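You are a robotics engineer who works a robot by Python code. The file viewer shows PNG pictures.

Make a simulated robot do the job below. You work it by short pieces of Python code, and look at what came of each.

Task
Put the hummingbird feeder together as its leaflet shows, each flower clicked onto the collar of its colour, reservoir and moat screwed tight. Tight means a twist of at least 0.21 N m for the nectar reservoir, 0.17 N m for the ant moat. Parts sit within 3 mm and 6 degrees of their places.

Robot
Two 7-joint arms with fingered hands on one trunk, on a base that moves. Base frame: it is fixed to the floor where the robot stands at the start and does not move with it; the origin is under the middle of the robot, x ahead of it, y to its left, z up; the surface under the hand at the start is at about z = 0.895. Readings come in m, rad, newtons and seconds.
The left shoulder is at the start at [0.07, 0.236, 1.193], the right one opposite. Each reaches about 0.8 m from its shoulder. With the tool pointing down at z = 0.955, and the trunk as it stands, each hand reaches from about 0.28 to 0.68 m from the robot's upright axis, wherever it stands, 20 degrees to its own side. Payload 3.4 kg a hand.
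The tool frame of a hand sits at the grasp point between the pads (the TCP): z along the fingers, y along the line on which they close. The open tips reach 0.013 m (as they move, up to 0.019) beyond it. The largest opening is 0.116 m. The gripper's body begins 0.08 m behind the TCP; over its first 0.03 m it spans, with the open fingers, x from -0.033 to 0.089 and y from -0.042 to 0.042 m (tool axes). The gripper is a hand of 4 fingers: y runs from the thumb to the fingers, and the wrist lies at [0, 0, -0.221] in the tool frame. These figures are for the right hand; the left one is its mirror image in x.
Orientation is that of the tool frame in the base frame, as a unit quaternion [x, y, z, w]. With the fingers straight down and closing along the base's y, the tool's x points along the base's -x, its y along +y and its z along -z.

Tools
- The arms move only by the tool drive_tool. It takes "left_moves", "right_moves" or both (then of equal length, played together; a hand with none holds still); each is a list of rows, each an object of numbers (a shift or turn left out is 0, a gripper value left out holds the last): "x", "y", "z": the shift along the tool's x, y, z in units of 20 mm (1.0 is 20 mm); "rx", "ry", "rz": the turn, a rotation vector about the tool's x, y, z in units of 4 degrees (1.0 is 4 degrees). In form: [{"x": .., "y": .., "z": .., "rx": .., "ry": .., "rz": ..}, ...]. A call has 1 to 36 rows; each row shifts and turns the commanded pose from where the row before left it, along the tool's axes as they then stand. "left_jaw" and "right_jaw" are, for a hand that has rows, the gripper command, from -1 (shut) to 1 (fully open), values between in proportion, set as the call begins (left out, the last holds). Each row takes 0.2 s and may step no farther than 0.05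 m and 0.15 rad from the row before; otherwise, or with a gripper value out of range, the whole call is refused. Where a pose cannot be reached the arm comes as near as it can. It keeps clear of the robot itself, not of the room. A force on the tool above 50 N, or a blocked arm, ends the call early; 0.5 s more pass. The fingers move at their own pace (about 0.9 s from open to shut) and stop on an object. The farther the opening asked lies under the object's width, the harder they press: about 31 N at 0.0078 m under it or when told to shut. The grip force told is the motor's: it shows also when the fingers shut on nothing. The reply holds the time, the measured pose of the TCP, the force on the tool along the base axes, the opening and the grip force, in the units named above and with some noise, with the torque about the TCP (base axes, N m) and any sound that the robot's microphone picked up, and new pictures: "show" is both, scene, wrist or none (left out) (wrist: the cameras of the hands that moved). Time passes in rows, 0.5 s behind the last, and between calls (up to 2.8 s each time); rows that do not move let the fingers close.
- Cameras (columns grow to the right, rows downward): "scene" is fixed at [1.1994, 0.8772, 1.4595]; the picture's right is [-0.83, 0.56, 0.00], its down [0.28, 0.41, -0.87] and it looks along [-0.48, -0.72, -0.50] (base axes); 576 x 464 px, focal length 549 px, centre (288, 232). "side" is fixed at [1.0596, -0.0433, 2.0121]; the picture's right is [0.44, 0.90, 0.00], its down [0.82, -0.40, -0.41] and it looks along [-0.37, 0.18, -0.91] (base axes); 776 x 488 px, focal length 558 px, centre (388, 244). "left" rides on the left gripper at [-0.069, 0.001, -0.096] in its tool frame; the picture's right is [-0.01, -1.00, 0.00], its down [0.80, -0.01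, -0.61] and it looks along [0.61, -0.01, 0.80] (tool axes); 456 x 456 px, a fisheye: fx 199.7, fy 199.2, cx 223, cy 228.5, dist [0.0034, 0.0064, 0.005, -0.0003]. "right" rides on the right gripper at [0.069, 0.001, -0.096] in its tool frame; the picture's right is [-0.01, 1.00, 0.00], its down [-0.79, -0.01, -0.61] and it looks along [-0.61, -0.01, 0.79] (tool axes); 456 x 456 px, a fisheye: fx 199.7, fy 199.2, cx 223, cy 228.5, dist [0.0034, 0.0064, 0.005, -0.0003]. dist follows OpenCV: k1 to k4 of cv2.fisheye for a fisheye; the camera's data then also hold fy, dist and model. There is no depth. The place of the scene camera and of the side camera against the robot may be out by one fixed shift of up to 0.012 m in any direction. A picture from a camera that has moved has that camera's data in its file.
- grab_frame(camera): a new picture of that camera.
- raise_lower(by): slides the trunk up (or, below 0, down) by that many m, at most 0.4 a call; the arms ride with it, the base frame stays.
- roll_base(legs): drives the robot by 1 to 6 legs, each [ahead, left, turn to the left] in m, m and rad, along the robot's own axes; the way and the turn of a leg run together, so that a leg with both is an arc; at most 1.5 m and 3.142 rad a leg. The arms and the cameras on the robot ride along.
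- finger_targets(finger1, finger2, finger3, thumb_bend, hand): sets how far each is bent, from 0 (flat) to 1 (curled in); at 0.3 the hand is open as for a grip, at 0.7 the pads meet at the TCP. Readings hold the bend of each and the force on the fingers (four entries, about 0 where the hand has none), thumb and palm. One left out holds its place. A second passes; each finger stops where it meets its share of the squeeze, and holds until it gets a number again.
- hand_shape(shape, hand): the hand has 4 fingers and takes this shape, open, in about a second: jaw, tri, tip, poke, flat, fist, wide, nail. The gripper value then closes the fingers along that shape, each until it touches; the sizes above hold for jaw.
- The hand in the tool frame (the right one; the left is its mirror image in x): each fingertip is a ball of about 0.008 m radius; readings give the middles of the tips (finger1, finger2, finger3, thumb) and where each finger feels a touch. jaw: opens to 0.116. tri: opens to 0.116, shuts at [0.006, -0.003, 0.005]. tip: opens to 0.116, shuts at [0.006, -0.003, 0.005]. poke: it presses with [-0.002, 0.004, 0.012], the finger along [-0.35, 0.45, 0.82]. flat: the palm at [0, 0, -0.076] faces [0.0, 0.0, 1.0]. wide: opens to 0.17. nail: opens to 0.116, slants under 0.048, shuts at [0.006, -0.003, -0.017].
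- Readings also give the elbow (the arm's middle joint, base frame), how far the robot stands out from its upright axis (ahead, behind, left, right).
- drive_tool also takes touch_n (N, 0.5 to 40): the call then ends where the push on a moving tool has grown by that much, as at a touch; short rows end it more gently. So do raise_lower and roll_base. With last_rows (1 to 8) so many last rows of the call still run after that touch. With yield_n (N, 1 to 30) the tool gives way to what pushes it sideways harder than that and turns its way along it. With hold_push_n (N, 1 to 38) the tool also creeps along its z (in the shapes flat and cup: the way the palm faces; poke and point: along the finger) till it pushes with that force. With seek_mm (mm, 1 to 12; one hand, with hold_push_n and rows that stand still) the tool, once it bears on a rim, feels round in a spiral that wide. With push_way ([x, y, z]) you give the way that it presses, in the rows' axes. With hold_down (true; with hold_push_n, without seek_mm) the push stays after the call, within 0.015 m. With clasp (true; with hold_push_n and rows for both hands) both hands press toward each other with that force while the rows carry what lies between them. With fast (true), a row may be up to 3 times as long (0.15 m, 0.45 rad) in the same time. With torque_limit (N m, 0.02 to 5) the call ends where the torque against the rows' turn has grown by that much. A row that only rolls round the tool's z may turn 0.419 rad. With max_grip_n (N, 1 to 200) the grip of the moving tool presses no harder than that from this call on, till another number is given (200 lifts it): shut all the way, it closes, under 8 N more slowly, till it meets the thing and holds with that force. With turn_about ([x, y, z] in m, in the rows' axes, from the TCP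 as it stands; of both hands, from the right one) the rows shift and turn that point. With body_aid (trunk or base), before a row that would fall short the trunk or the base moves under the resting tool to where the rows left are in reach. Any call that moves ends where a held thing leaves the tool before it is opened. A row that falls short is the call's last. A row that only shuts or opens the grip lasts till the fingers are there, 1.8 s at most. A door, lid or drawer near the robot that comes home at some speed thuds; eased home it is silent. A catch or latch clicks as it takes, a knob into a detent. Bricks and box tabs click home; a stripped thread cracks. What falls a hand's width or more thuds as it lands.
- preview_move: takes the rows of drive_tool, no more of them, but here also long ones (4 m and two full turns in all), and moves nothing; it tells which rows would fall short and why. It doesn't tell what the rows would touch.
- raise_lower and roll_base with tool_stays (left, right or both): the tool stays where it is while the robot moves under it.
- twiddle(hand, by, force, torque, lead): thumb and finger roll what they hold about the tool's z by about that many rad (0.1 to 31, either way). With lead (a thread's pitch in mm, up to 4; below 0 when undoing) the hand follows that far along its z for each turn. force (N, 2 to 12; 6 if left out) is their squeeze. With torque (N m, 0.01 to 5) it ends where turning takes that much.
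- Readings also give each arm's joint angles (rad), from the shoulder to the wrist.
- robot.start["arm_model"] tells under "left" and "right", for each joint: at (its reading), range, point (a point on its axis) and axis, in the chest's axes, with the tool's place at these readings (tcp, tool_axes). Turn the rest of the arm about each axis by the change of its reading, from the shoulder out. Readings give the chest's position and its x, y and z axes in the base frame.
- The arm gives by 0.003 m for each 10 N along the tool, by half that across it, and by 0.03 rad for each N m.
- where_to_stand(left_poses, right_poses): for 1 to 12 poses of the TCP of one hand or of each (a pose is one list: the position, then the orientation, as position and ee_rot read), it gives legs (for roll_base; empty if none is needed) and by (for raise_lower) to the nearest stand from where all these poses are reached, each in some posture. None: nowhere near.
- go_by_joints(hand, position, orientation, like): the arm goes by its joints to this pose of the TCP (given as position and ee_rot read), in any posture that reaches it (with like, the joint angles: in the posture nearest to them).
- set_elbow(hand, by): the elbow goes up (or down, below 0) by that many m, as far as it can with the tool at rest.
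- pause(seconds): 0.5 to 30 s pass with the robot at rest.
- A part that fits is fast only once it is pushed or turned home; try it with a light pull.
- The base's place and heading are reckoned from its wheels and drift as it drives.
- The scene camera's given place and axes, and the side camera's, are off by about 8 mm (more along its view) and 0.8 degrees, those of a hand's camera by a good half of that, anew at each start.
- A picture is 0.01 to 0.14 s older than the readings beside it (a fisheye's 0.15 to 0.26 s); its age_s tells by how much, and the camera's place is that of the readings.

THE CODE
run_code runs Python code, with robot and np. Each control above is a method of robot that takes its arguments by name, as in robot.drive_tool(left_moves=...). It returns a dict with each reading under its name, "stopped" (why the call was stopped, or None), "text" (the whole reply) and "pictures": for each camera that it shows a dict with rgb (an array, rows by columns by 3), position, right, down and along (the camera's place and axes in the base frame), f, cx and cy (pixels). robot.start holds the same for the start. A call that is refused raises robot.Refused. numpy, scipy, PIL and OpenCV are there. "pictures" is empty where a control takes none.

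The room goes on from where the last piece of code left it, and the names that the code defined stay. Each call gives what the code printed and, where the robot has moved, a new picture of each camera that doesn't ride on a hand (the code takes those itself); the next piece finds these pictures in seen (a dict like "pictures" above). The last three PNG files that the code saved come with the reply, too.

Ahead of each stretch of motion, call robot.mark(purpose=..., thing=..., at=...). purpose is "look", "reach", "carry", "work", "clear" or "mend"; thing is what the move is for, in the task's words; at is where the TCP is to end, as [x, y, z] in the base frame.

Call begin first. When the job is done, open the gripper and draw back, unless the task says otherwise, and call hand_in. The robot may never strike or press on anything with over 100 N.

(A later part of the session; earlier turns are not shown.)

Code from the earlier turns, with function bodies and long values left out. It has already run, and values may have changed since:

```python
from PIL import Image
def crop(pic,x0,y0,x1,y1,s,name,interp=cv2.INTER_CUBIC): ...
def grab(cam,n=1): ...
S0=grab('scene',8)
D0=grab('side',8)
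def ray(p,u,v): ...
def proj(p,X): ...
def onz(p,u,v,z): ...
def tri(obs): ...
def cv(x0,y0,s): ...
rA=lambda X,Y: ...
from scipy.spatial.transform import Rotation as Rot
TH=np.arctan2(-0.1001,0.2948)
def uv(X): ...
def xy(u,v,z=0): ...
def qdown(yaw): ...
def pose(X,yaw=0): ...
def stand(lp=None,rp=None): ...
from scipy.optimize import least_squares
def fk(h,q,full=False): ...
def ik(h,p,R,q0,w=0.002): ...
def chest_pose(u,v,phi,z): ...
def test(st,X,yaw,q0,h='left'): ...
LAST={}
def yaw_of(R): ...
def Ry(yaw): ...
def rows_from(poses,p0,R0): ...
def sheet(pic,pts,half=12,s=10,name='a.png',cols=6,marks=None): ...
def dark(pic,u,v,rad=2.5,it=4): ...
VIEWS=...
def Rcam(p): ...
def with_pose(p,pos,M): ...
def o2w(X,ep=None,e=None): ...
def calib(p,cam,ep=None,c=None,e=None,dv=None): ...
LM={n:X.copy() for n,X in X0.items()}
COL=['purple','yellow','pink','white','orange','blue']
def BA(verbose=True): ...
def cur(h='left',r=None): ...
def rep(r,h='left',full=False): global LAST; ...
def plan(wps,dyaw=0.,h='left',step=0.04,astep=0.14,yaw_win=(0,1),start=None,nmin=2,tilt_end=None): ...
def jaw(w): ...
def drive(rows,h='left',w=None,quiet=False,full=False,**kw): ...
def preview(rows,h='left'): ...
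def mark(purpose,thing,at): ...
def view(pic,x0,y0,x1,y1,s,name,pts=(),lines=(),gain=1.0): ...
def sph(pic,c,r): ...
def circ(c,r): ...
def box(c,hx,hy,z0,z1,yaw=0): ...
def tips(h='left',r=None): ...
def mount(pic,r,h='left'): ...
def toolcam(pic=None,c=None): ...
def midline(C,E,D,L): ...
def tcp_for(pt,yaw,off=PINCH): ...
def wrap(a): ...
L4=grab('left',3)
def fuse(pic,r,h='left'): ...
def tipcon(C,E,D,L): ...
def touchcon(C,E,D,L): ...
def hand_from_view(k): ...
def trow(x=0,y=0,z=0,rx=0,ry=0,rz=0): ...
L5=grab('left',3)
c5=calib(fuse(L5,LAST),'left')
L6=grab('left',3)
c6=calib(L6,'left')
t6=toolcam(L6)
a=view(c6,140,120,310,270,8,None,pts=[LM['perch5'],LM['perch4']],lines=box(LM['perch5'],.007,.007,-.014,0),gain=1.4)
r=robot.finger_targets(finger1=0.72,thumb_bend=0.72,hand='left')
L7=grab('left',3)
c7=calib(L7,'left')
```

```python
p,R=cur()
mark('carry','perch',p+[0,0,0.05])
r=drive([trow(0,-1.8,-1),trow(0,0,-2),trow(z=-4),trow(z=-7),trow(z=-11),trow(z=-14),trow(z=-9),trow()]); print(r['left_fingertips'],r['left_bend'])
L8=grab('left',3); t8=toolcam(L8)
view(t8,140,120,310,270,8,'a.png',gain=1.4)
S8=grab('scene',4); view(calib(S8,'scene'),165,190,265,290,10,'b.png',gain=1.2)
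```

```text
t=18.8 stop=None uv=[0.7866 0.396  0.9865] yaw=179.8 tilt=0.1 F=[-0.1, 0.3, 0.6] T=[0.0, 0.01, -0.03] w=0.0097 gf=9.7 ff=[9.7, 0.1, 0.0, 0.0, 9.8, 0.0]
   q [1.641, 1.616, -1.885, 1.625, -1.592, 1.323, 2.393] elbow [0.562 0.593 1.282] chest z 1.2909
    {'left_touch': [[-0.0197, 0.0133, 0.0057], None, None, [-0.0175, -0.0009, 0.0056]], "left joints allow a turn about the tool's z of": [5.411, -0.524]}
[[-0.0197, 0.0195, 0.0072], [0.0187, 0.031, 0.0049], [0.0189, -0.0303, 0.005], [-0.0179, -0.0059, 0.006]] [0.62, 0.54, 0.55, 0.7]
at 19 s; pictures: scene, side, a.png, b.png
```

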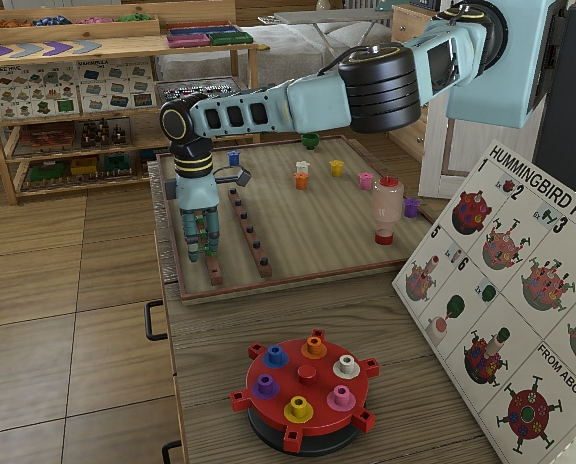

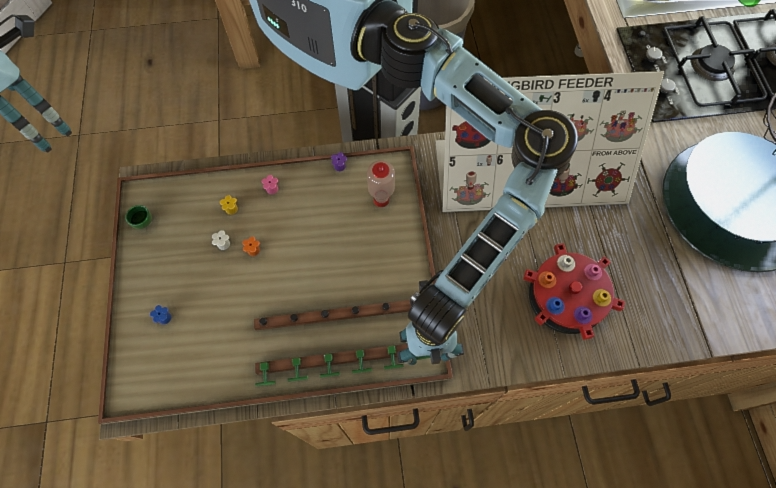

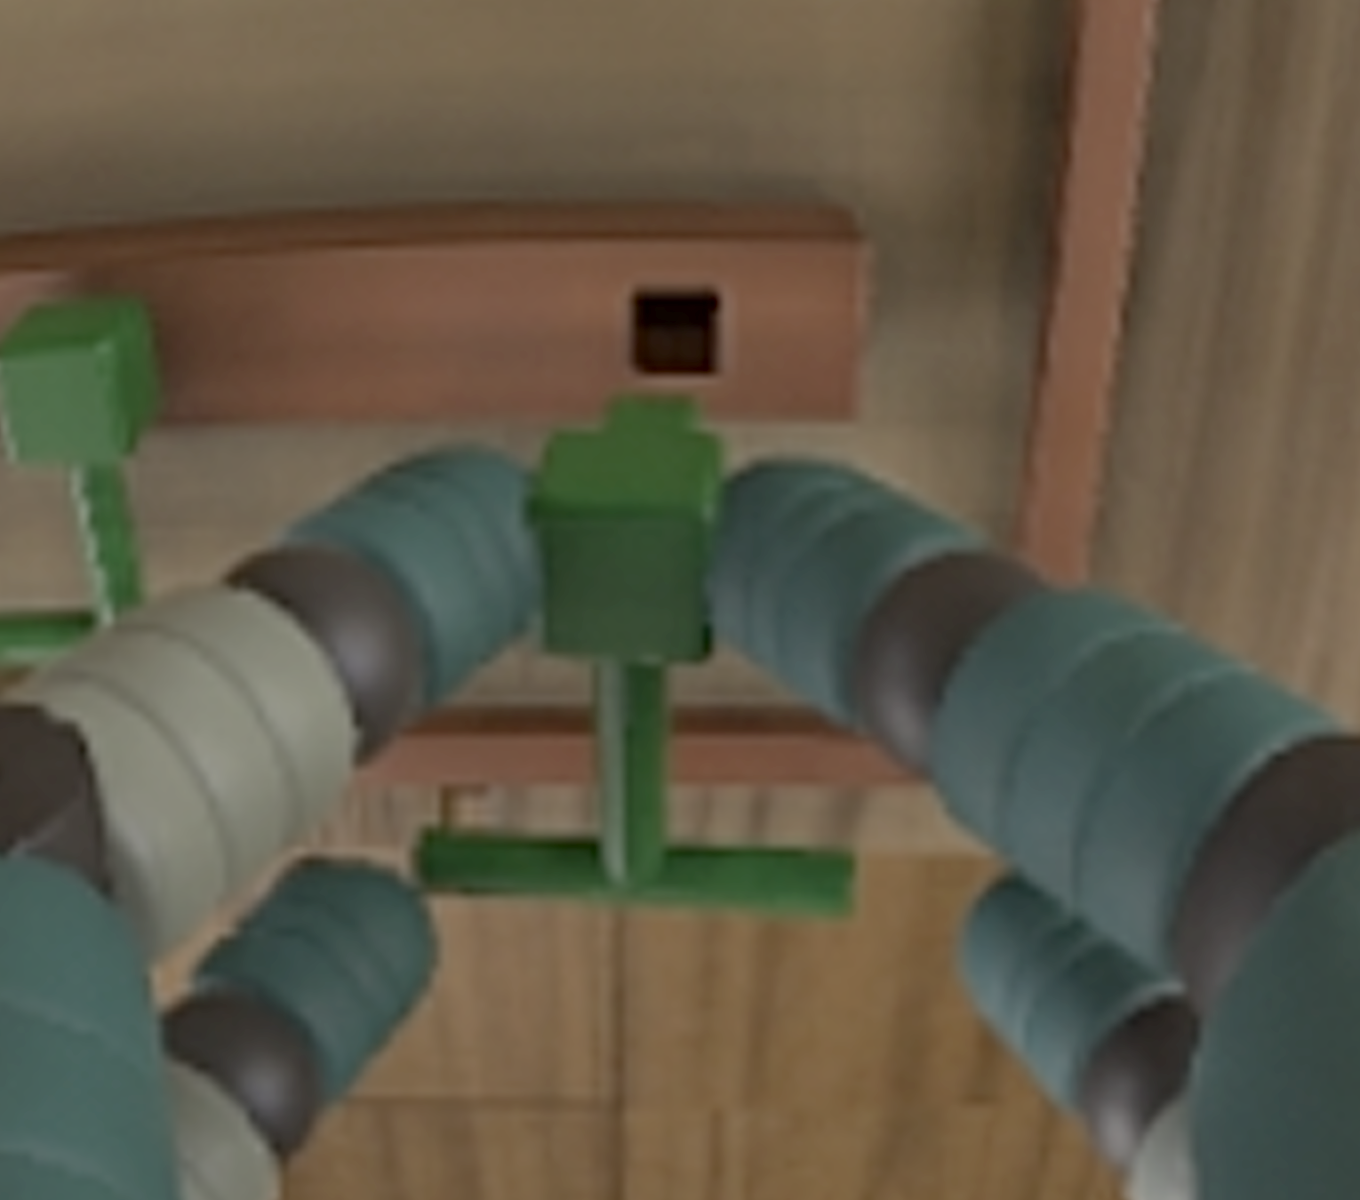

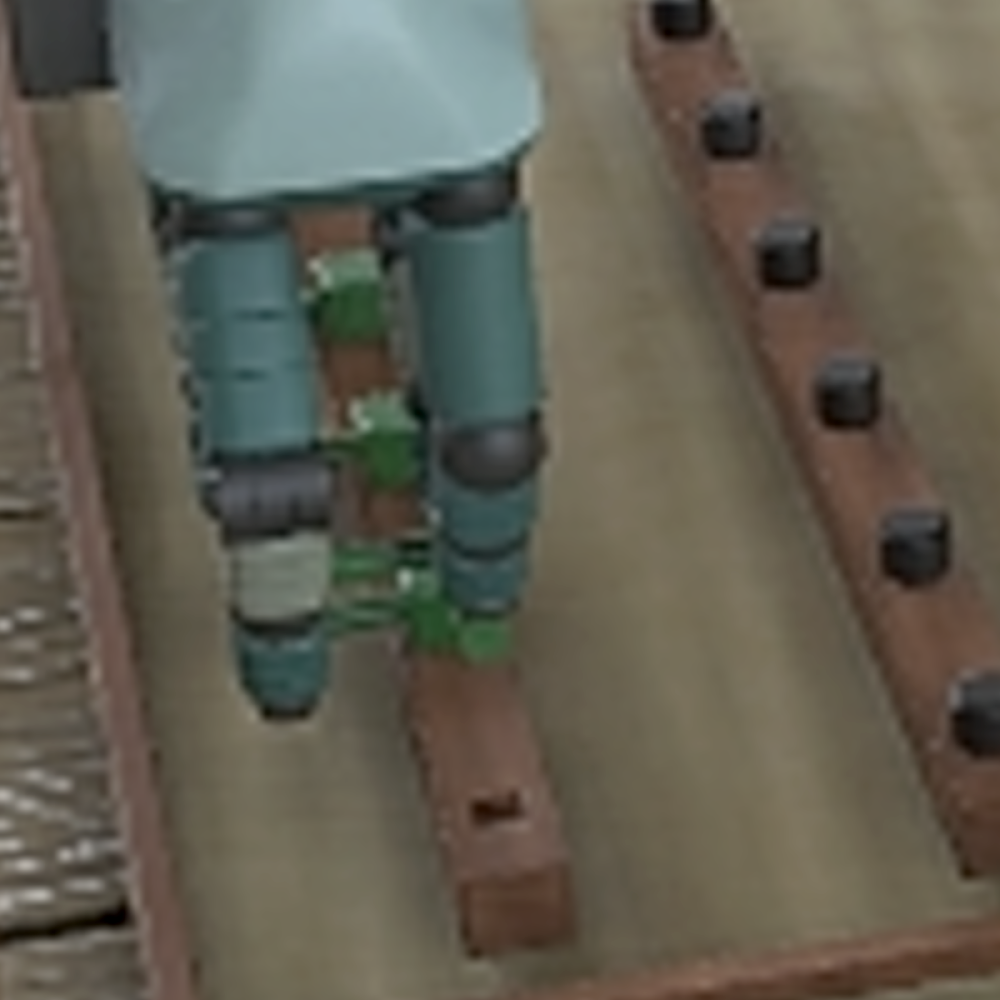

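```python
from scipy.spatial import ConvexHull
def bx(c,h,r=0.):
    s=np.array([[a,b,d] for a in(-1,1) for b in(-1,1) for d in(-1,1)],float); h=np.array(h)
    if r==0: return np.array(c)+s*h
    out=[]
    for d in ([1,0,0],[0,1,0],[0,0,1],[.707,.707,0],[.707,0,.707],[0,.707,.707],[.577,.577,.577]):
        out.append(np.array(c)+s*(h-r+r*np.array(d)))
    return np.vstack(out)
def cyl(a,b,r,r2=None,n=32):
    a,b=np.array(a,float),np.array(b,float); d=(b-a)/np.linalg.norm(b-a); e=np.cross(d,[0.31,0.53,0.79]); e/=np.linalg.norm(e); f=np.cross(d,e)
    t=np.linspace(0,2*np.pi,n,endpoint=False)[:,None]; c=e*np.cos(t)+f*np.sin(t)
    return np.vstack([a+r*c,b+(r if r2 is None else r2)*c])
# perch frame: origin at the middle of the block's underside, x along the rod, z down (as the tool)
PD=dict(c=0.007,h=0.014,a=0.004,L=0.012,rr=0.0025,tx=0.032,ty=0.019,tz=-0.006)
def perch_parts(d=None):
    d=d or PD
    return [bx([0,0,-d['h']/2],[d['c'],d['c'],d['h']/2],0.0008),bx([0,0,d['L']/2],[d['a'],d['a'],d['L']/2]),
            cyl([0.005,0,d['tz']],[d['tx'],0,d['tz']],d['rr']),cyl([d['tx'],-d['ty'],d['tz']],[d['tx'],d['ty'],d['tz']],d['rr'])]
def sdf(cam,parts,xs,ys):
    """signed pixel distance to the union's outline (negative inside)"""
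    Pp=np.stack([xs,ys],-1); out=np.full(xs.shape,1e3)
    for V_ in parts:
        q=proj(cam,V_); eq=ConvexHull(q).equations
        out=np.minimum(out,(Pp@eq[:,:2].T+eq[:,2]).max(-1))
    return out
def green(rgb):
    a=rgb.astype(float)+6; return np.minimum(a[...,1]-a[...,0],(a[...,1]-a[...,2]))/a[...,1]
def outline(cam,parts):
    ls=[]
    for V_ in parts:
        q=proj(cam,V_); h=ConvexHull(q).vertices; ls.append(V_[np.r_[h,h[0]]])
    return ls
gm=green(L8['rgb'])
view(dict(t8,rgb=np.repeat(np.clip(gm*500+60,0,255).astype(np.uint8)[...,None],3,2)),170,150,280,250,12,'a.png')
print(gm[190,200:240].round(2)); print(gm[160:240,219].round(2))
```

```text
[0.04 0.04 0.04 0.06 0.04 0.04 0.08 0.18 0.36 0.36 0.36 0.36 0.35 0.37 0.35 0.34 0.33 0.35 0.35 0.35 0.36 0.36 0.34 0.36 0.35 0.38 0.41 0.38 0.29 0.14 0.08
 0.04 0.04 0.04 0.06 0.06 0.06 0.04 0.04 0.04]
[-0.88 -0.75 -0.94 -1.   -0.94 -0.86 -0.56 -0.43 -0.32 -0.07  0.22  0.34  0.38  0.4   0.38  0.38  0.38  0.4   0.4   0.42  0.42  0.42  0.44  0.47  0.47  0.38
  0.39  0.38  0.38  0.36  0.35  0.35  0.33  0.35  0.33  0.33  0.32  0.3   0.3   0.3   0.3   0.29  0.31  0.4   0.44  0.43  0.43  0.42  0.41  0.41  0.43  0.46
  0.44  0.43  0.42  0.43  0.43  0.43  0.44  0.44  0.45  0.45  0.44  0.47  0.44  0.44  0.45  0.44  0.44  0.41  0.39  0.34  0.18 -0.04 -0.21 -0.31 -0.32 -0.31
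 -0.32 -0.3 ]
at 19 s; pictures: a.png
```

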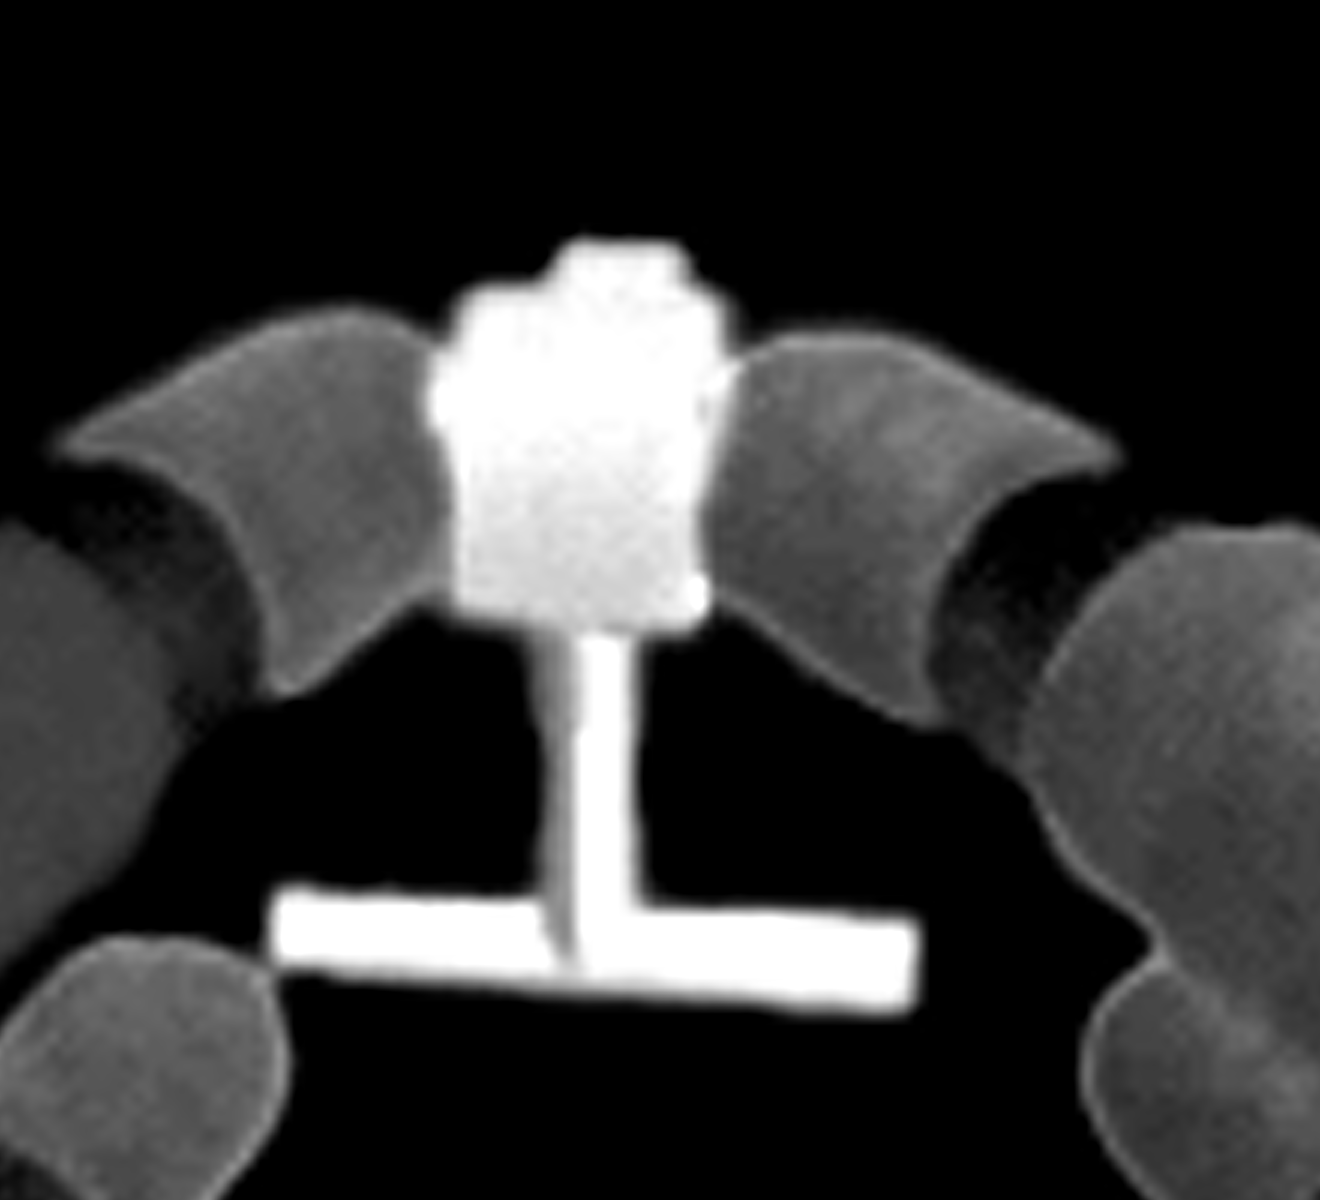

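```python
from scipy.ndimage import map_coordinates, gaussian_filter
def samp(im,pts):
    return np.stack([map_coordinates(im[...,k].astype(float),[pts[...,1],pts[...,0]],order=1,mode='nearest') for k in range(im.shape[2])],-1)
def sil_pts(cam,parts,sp=1.0,marg=1.2):
    Ps,Ns=[],[]
    qs=[proj(cam,V_) for V_ in parts]; hs=[ConvexHull(q) for q in qs]
    for i,(q,h) in enumerate(zip(qs,hs)):
        poly=q[np.r_[h.vertices,h.vertices[0]]]; seg=np.diff(poly,axis=0); l=np.hypot(*seg.T); s=np.r_[0,np.cumsum(l)]
        t=np.arange(sp/2,s[-1],sp); k=np.clip(np.searchsorted(s,t)-1,0,len(l)-1)
        P_=poly[k]+seg[k]*((t-s[k])/l[k])[:,None]; N=np.c_[seg[k,1],-seg[k,0]]/l[k][:,None]
        ok=np.ones(len(t),bool)
        for j,hj in enumerate(hs):
            if j!=i:
                for o in(0,2.0): ok&=((P_+o*N)@hj.equations[:,:2].T+hj.equations[:,2]).max(1)>marg
        Ps.append(P_[ok]);Ns.append(N[ok])
    return np.vstack(Ps),np.vstack(Ns)
def edges(im,P_,N,rad=2.0,good=None,minc=14):
    t=np.linspace(-rad,rad,int(8*rad)+1); prof=samp(im,P_[:,None]+t[None,:,None]*N[:,None])
    fg=prof[:,:2].mean(1); bg=prof[:,-2:].mean(1); d=fg-bg; n2=(d**2).sum(1)+1e-6
    al=np.clip(((prof-bg[:,None])*d[:,None]).sum(2)/n2[:,None],0,1)
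    off=-rad+np.trapezoid(al,t,axis=1) if hasattr(np,'trapezoid') else -rad+np.trapz(al,t,axis=1)
    ok=np.sqrt(n2)>minc
    if good: ok&=good(fg,bg)
    return P_+off[:,None]*N,ok
def teal(c): return (c[...,2]>c[...,0]+4)&(c[...,1]>c[...,0]+8)&(green(c)<0.2)
def good_green(fg,bg): return (green(fg)>0.12)&(green(bg)<0.08)&~teal(bg)
def place(parts,x):
    R=Rot.from_rotvec(x[3:6]); return [R.apply(V_)+x[:3] for V_ in parts]
def mask_fit(cam,pf,x0,maskf,prior=None,roi=12):
    """coarse fit of a model to a soft colour mask"""
    q=np.vstack([proj(cam,V_) for V_ in pf(x0)]); a=np.floor(q.min(0)-roi).astype(int); b=np.ceil(q.max(0)+roi).astype(int)
    a=np.maximum(a,0); b=np.minimum(b,np.array(cam['rgb'].shape[1::-1])-1)
    ys,xs=np.mgrid[a[1]:b[1],a[0]:b[0]]; m=maskf(cam['rgb']); x=np.array(x0,float)
    for sg in(3.,1.):
        mm=gaussian_filter(m,sg)[ys,xs]
        def res(x):
            s=gaussian_filter(np.clip(.5-sdf(cam,pf(x),xs,ys),0,1),sg)
            return np.r_[(s-mm).ravel(),prior(x)*.5 if prior else []]
        x=least_squares(res,x,x_scale=np.r_[[1e-3]*3,[.03]*(len(x)-3)],diff_step=None,max_nfev=15).x
    return x
def edge_fit(jobs,x0,prior=None,its=5,xs=None):
    """jobs: list of (cam, parts_of_x, good)"""
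    x=np.array(x0,float)
    for it in range(its):
        E=[]
        for cam,pf,good in jobs:
            P_,N=sil_pts(cam,pf(x)); e,ok=edges(cam['rgb'],P_,N,2.5 if it==0 else 2.0,good); E.append(e[ok])
        def res(x): return np.concatenate([sdf(cam,pf(x),e[:,0],e[:,1])/0.3 for (cam,pf,_),e in zip(jobs,E)]+[prior(x) if prior else []])
        s=least_squares(res,x,loss='cauchy',x_scale=xs if xs is not None else np.r_[[1e-3]*3,[.03]*(len(x)-3)],max_nfev=20); x=s.x
    try: sd=np.sqrt(np.diag(np.linalg.inv(s.jac.T@s.jac)))
    except Exception: sd=None
    return x,E,float(np.median(np.abs(s.fun))*0.3),sd
gmask=lambda rgb:np.clip((green(rgb)-0.1)/0.12,0,1)
c3=calib(VIEWS['L3']['pic'],'left',dv=VIEWS['L3']['dv']); c4=calib(VIEWS['L4']['pic'],'left',dv=VIEWS['L4']['dv'])
keys=['c','h','a','L','rr','tx','ty','tz']
R180=Ry(180)
def racked(i,d,dx): return [(Rot.from_euler('z',dx[2])*R180).apply(V_)+LM['perch%d'%i]+[dx[0],dx[1],-d['h']] for k,V_ in enumerate(perch_parts(d)) if k!=1]
xin=mask_fit(t8,lambda x:place(perch_parts(),x),[-0.018,0.006,0.016,0,0,0],gmask); print(xin[:3],np.degrees(xin[3:]))
D_=lambda x:dict(zip(keys,x[6:14]))
jobs=[(t8,lambda x:place(perch_parts(D_(x)),x),good_green),(c4,lambda x:racked(5,D_(x),x[14:17]),good_green),(c3,lambda x:racked(5,D_(x),x[14:17]),good_green),
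      (c3,lambda x:racked(3,D_(x),x[17:20]),good_green),(c3,lambda x:racked(2,D_(x),x[20:23]),good_green),(c4,lambda x:racked(3,D_(x),x[17:20]),good_green)]
x0=np.r_[xin,[PD[k] for k in keys],np.zeros(9)]
x,E,med,sd=edge_fit(jobs,x0,prior=lambda x:np.r_[(x[6:14]-x0[6:14])/0.002,x[14:]/np.tile([.001,.001,.05],3)],xs=np.r_[[1e-3]*3,[.03]*3,[1e-3]*8,np.tile([1e-3,1e-3,.03],3)])
print(x[:3],np.degrees(x[3:6]),D_(x),x[14:],med); print(sd)
view(t8,170,150,280,250,12,'a.png',lines=outline(t8,jobs[0][1](x)),gain=1.4)
```

```text
[-0.0164  0.0052  0.0192] [ 4.7212  2.7297 -0.6606]
[-0.017   0.0055  0.0172] [ 3.74    2.2605 -0.0591] {'c': np.float64(0.006873581386914005), 'h': np.float64(0.013585122262835774), 'a': np.float64(0.0037297297480103127), 'L': np.float64(0.01842879079370268), 'rr': np.float64(0.0028719613790509774), 'tx': np.float64(0.031714679732949454), 'ty': np.float64(0.01875379325220411), 'tz': np.float64(-0.00527411931969815)} [-0.0004  0.     -0.0023 -0.0003  0.      0.0041 -0.0001  0.0001 -0.0049] 0.19045266947621498
[0.0003 0.     0.0005 0.0049 0.0067 0.0032 0.     0.0001 0.0001 0.0006 0.     0.0001 0.0001 0.0002 0.     0.     0.0017 0.0001 0.0001 0.0043 0.0001 0.0002
 0.0077]
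at 19 s; pictures: a.png
```

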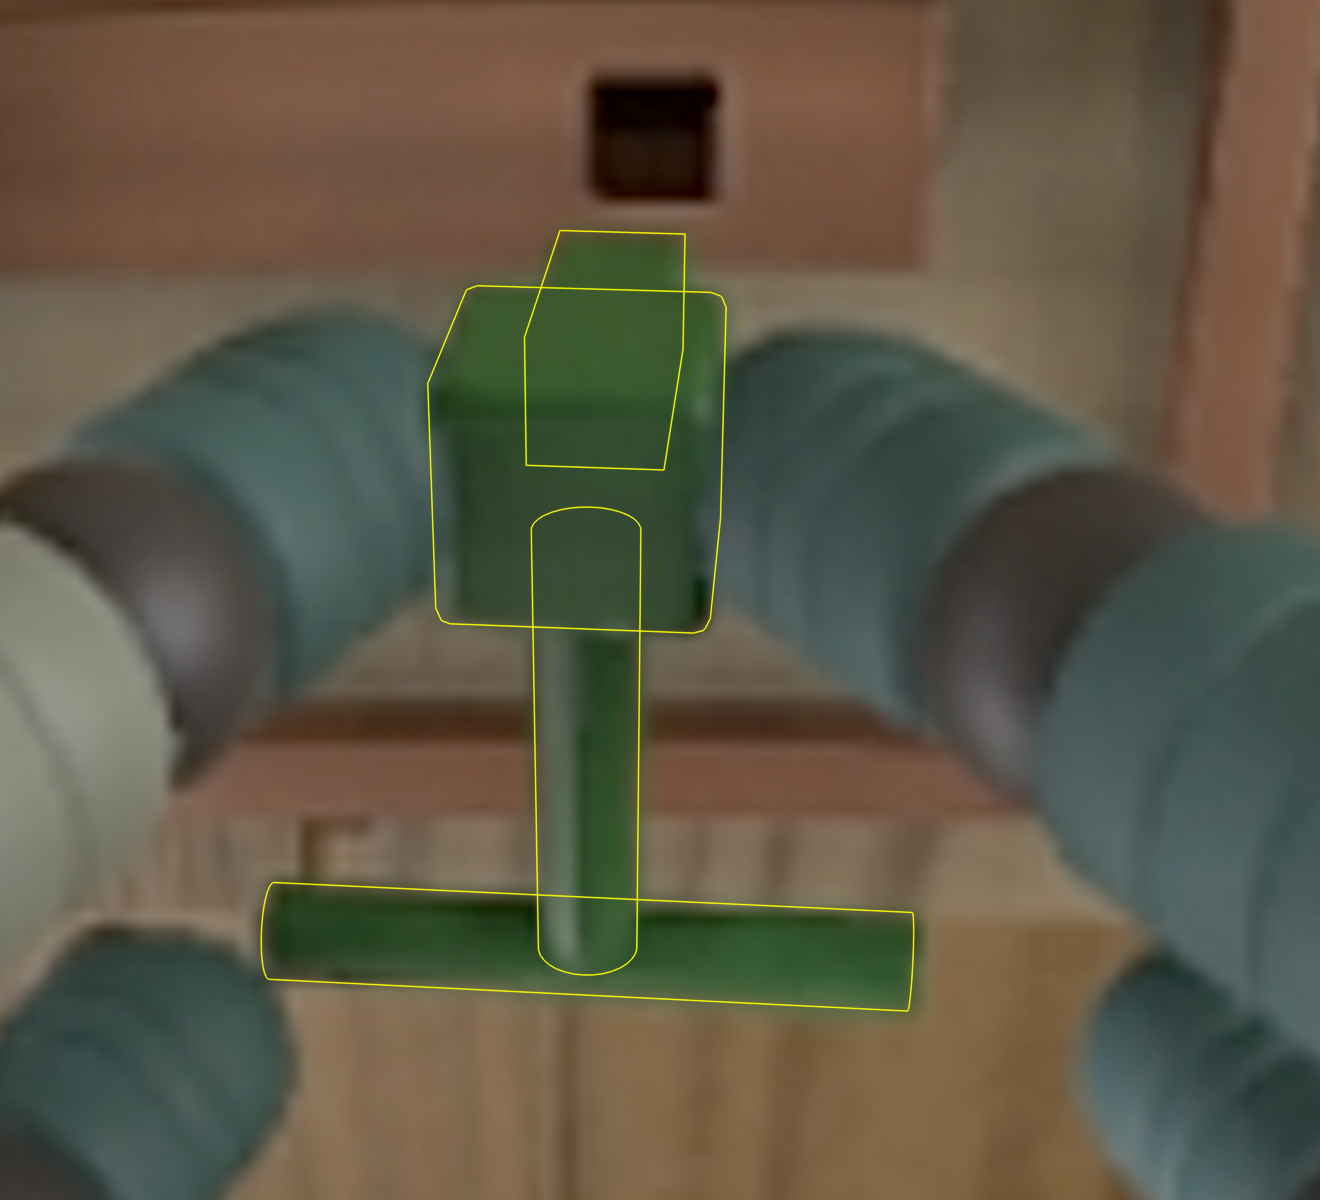

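```python
PD.update(D_(x)); INH=x[:6].copy()
CEN=np.mean([LM['s_'+c] for c in COL],0)
def sdir(c):
    d=uv(LM['s_'+c])-uv(CEN); return np.degrees(np.arctan2(d[1],d[0]))
print([round(sdir(c),1) for c in COL],[np.linalg.norm(LM['s_'+c]-CEN).round(4) for c in COL])
def tool_for(part_p,part_R,inh):
    R=part_R*Rot.from_rotvec(inh[3:6]).inv(); return np.asarray(part_p)-R.apply(inh[:3]),R
def plan_to(wps,Rend,turn=None,**kw):
    """like plan, ending in the orientation Rend; turn = rough yaw change, to choose the way round"""
    y0=yaw_of((kw.get('start') or cur(kw.get('h','left')))[1]); ye=yaw_of(Rend); d=wrap(ye-y0)
    if turn is not None: d+=360*round((turn-d)/360)
    return plan(wps,d,tilt_end=(Rend*Ry(ye).inv()).as_rotvec(),**kw)
STILL=[trow()]
pe,Re=tool_for(LM['s_blue']+[0,0,0.018+0.012],Ry(sdir('blue')+180),INH)
p,R=cur()
rows=plan_to([(p+pe)/2+[0,0,0.025],pe],Re,step=0.035)+STILL
print(uv(pe)); mark('carry','perch',pe)
r=drive(rows); print(r['left_fingertips'])
L9=grab('left',3); S9=grab('scene',6); D9=grab('side',4)
crop(L9,0,0,456,456,3,'a.png')
view(calib(S9,'scene'),190,280,330,400,10,'b.png',gain=1.2)
```

```text
[np.float64(2.8), np.float64(62.8), np.float64(122.8), np.float64(-177.2), np.float64(-117.1), np.float64(-57.3)] [np.float64(0.0914), np.float64(0.0915), np.float64(0.0914), np.float64(0.0915), np.float64(0.0914), np.float64(0.0914)]
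[0.7591 0.6221 0.992 ]
t=21.2 stop=None uv=[0.7594 0.6218 0.992 ] yaw=122.9 tilt=4.5 F=[0.3, 0.2, -0.7] T=[0.0, 0.0, -0.01] w=0.0096 gf=9.7 ff=[9.7, 0.2, 0.0, 0.0, 9.9, 0.1]
   q [1.716, 2.018, -1.88, 1.414, -1.585, 1.463, 0.796] elbow [0.476 0.658 1.27 ] chest z 1.2933
    {'left_touch': [[-0.0192, 0.0129, 0.0058], None, None, [-0.0177, -0.0009, 0.0057]], "left joints allow a turn about the tool's z of": [3.665, -2.094]}
[[-0.0197, 0.0195, 0.0072], [0.0187, 0.031, 0.0049], [0.0189, -0.0303, 0.005], [-0.0179, -0.0059, 0.006]]
at 21 s; pictures: scene, side, a.png, b.png
```

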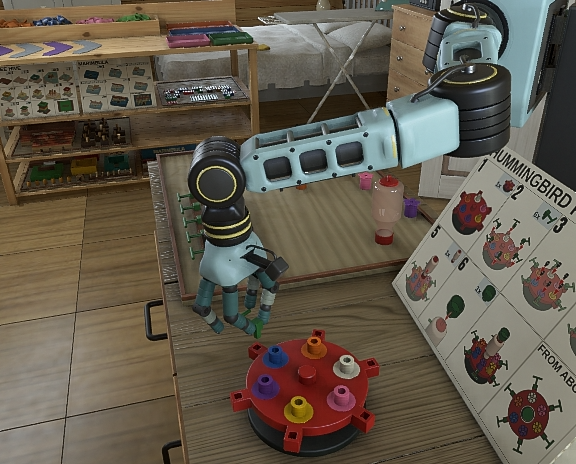

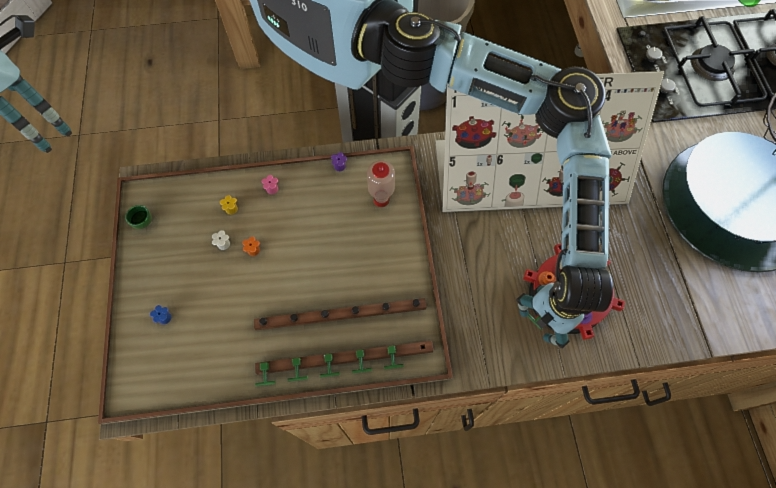

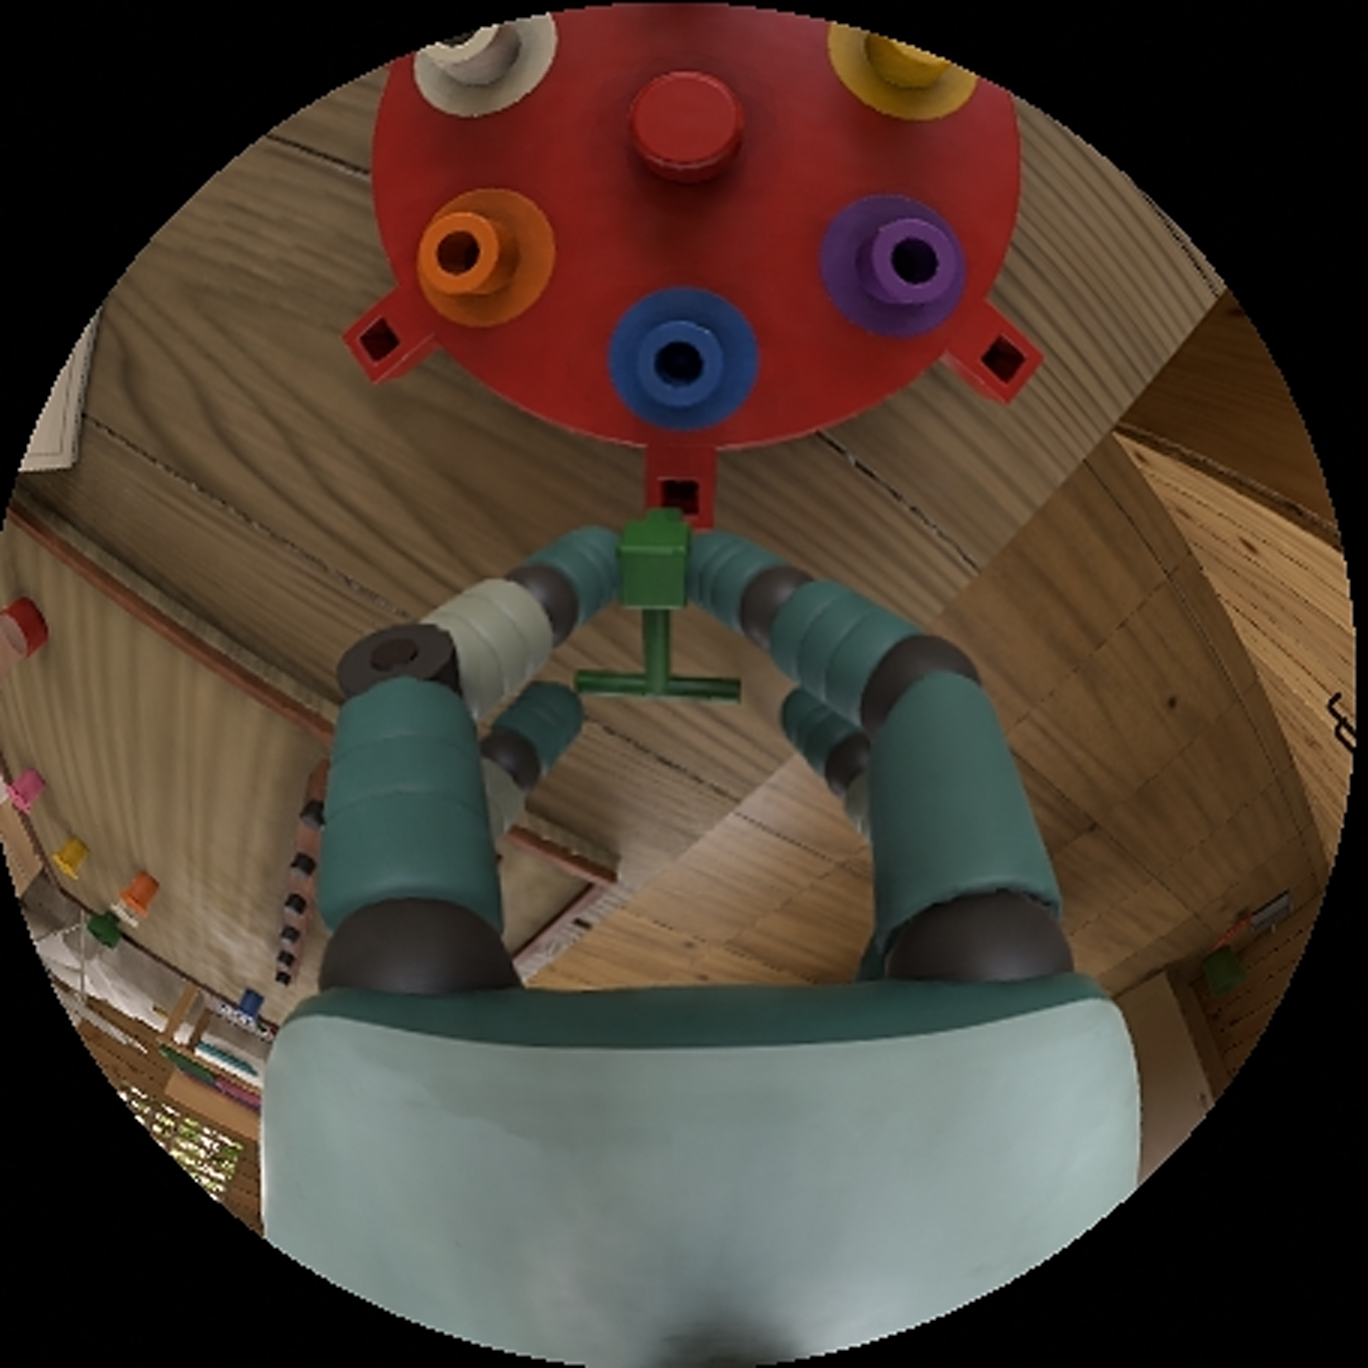

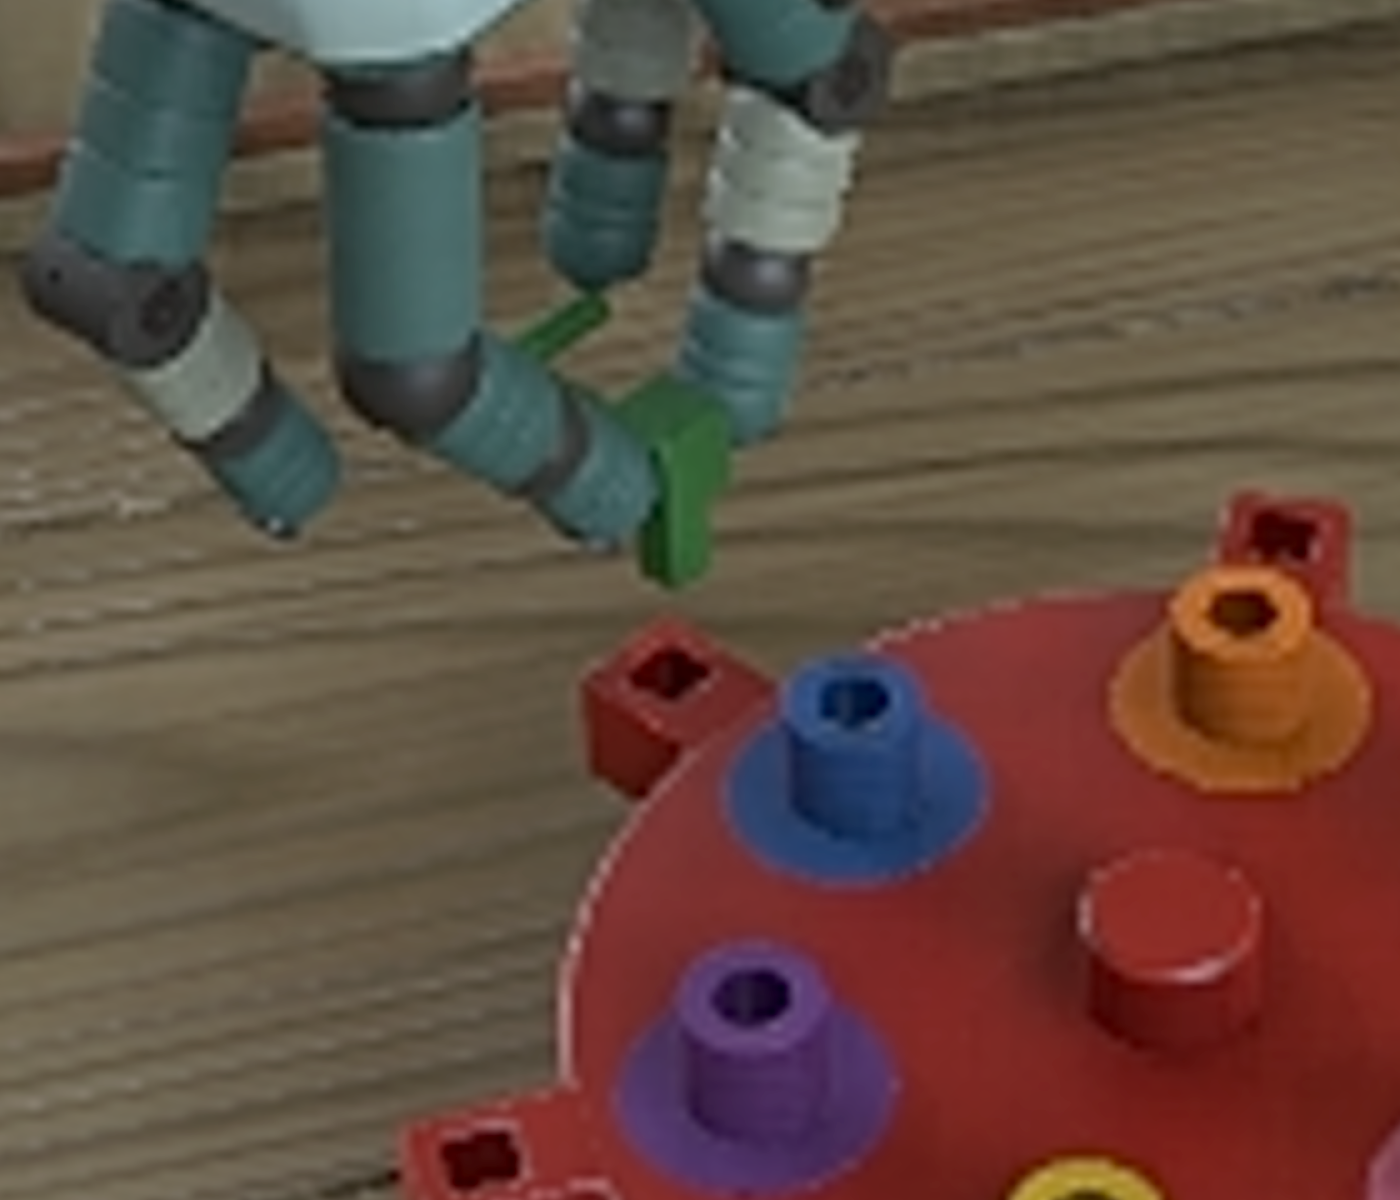

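```python
FD=dict(Rc=0.0555,Rs=0.0914,hc=0.0164,rd=0.0165,rc=0.009,rh=0.0043,ah=0.0043,zd=0.0005,Rb=0.078)
FP=np.r_[CEN,np.radians(2.8)]     # centre of the top face, and the turn of the purple arm from u
def fw(P_,fp=None):
    fp=FP if fp is None else fp
    return Rot.from_euler('z',TH+fp[3]).apply(P_)+fp[:3]
def rz(k,P_): return Rot.from_euler('z',np.pi/3*k).apply(P_)
def ring(c,r,n=48):
    t=np.linspace(0,2*np.pi,n,endpoint=False); return np.asarray(c,float)+r*np.stack([np.cos(t),np.sin(t),0*t],1)
def feats(d):
    F={}
    for k,c in enumerate(COL):
        F['disc_'+c]=[rz(k,ring([d['Rc'],0,d['zd']],d['rd'])),rz(k,np.vstack([ring([d['Rc'],0,0],d['rc']),ring([d['Rc'],0,d['hc']],d['rc'])]))]
        F['hole_'+c]=[rz(k,ring([d['Rc'],0,d['hc']],d['rh']))]
        F['sock_'+c]=[rz(k,np.array([[d['Rs']+a*d['ah'],b*d['ah'],0] for a in(-1,1) for b in(-1,1)]))]
    return F
def red(c): return (c[...,0]>1.9*c[...,1])&(c[...,0]>1.9*c[...,2])&(c[...,0]>45)
def lum(c): return c.sum(-1)
GOOD={'disc':lambda fg,bg:red(bg)&~red(fg)|red(bg)&(fg[...,1]>1.5*bg[...,1]),'hole':lambda fg,bg:lum(fg)<0.7*lum(bg),'sock':lambda fg,bg:red(bg)&(lum(fg)<0.7*lum(bg))}
def visible(cam,V_,marg=4):
    q=proj(cam,V_); H,W=cam['rgb'].shape[:2]
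    if cam.get('model')=='fisheye': return (np.hypot(q[:,0]-227.5,q[:,1]-227.5)<226-marg).mean()>0.4
    return ((q>marg)&(q<[W-marg,H-marg])).all()
def sdf_pts(cam,parts,e): return sdf(cam,parts,e[:,0],e[:,1])
def feat_edges(cam,F,names,rad=2.0):
    E={}
    for n in names:
        if not visible(cam,F[n][0]): continue
        P_,N=sil_pts(cam,F[n]); e,ok=edges(cam['rgb'],P_,N,rad,GOOD[n.split('_')[0]])
        if cam.get('model')=='fisheye': ok&=np.hypot(e[:,0]-227.5,e[:,1]-227.5)<221
        if ok.sum()>5: E[n]=e[ok]
    return E
def shift_cam(cam,dv): return with_pose(cam,cam['position']+dv[:3],Rot.from_rotvec(dv[3:6]).as_matrix()@Rcam(cam))
def worldF(d=None,fp=None): return {n:[fw(V_,fp) for V_ in Vs] for n,Vs in feats(d or FD).items()}
c9=calib(fuse(L9,LAST),'left'); cS=calib(S0,'scene'); cD=calib(D0,'side')
F=worldF()
view(c9,100,0,360,200,6,'a.png',lines=[l for n in F for l in outline(c9,F[n])],gain=1.3)
view(cS,220,320,390,460,8,'b.png',lines=[l for n in F for l in outline(cS,F[n])],gain=1.3)
```

```text
at 21 s; pictures: a.png, b.png
```

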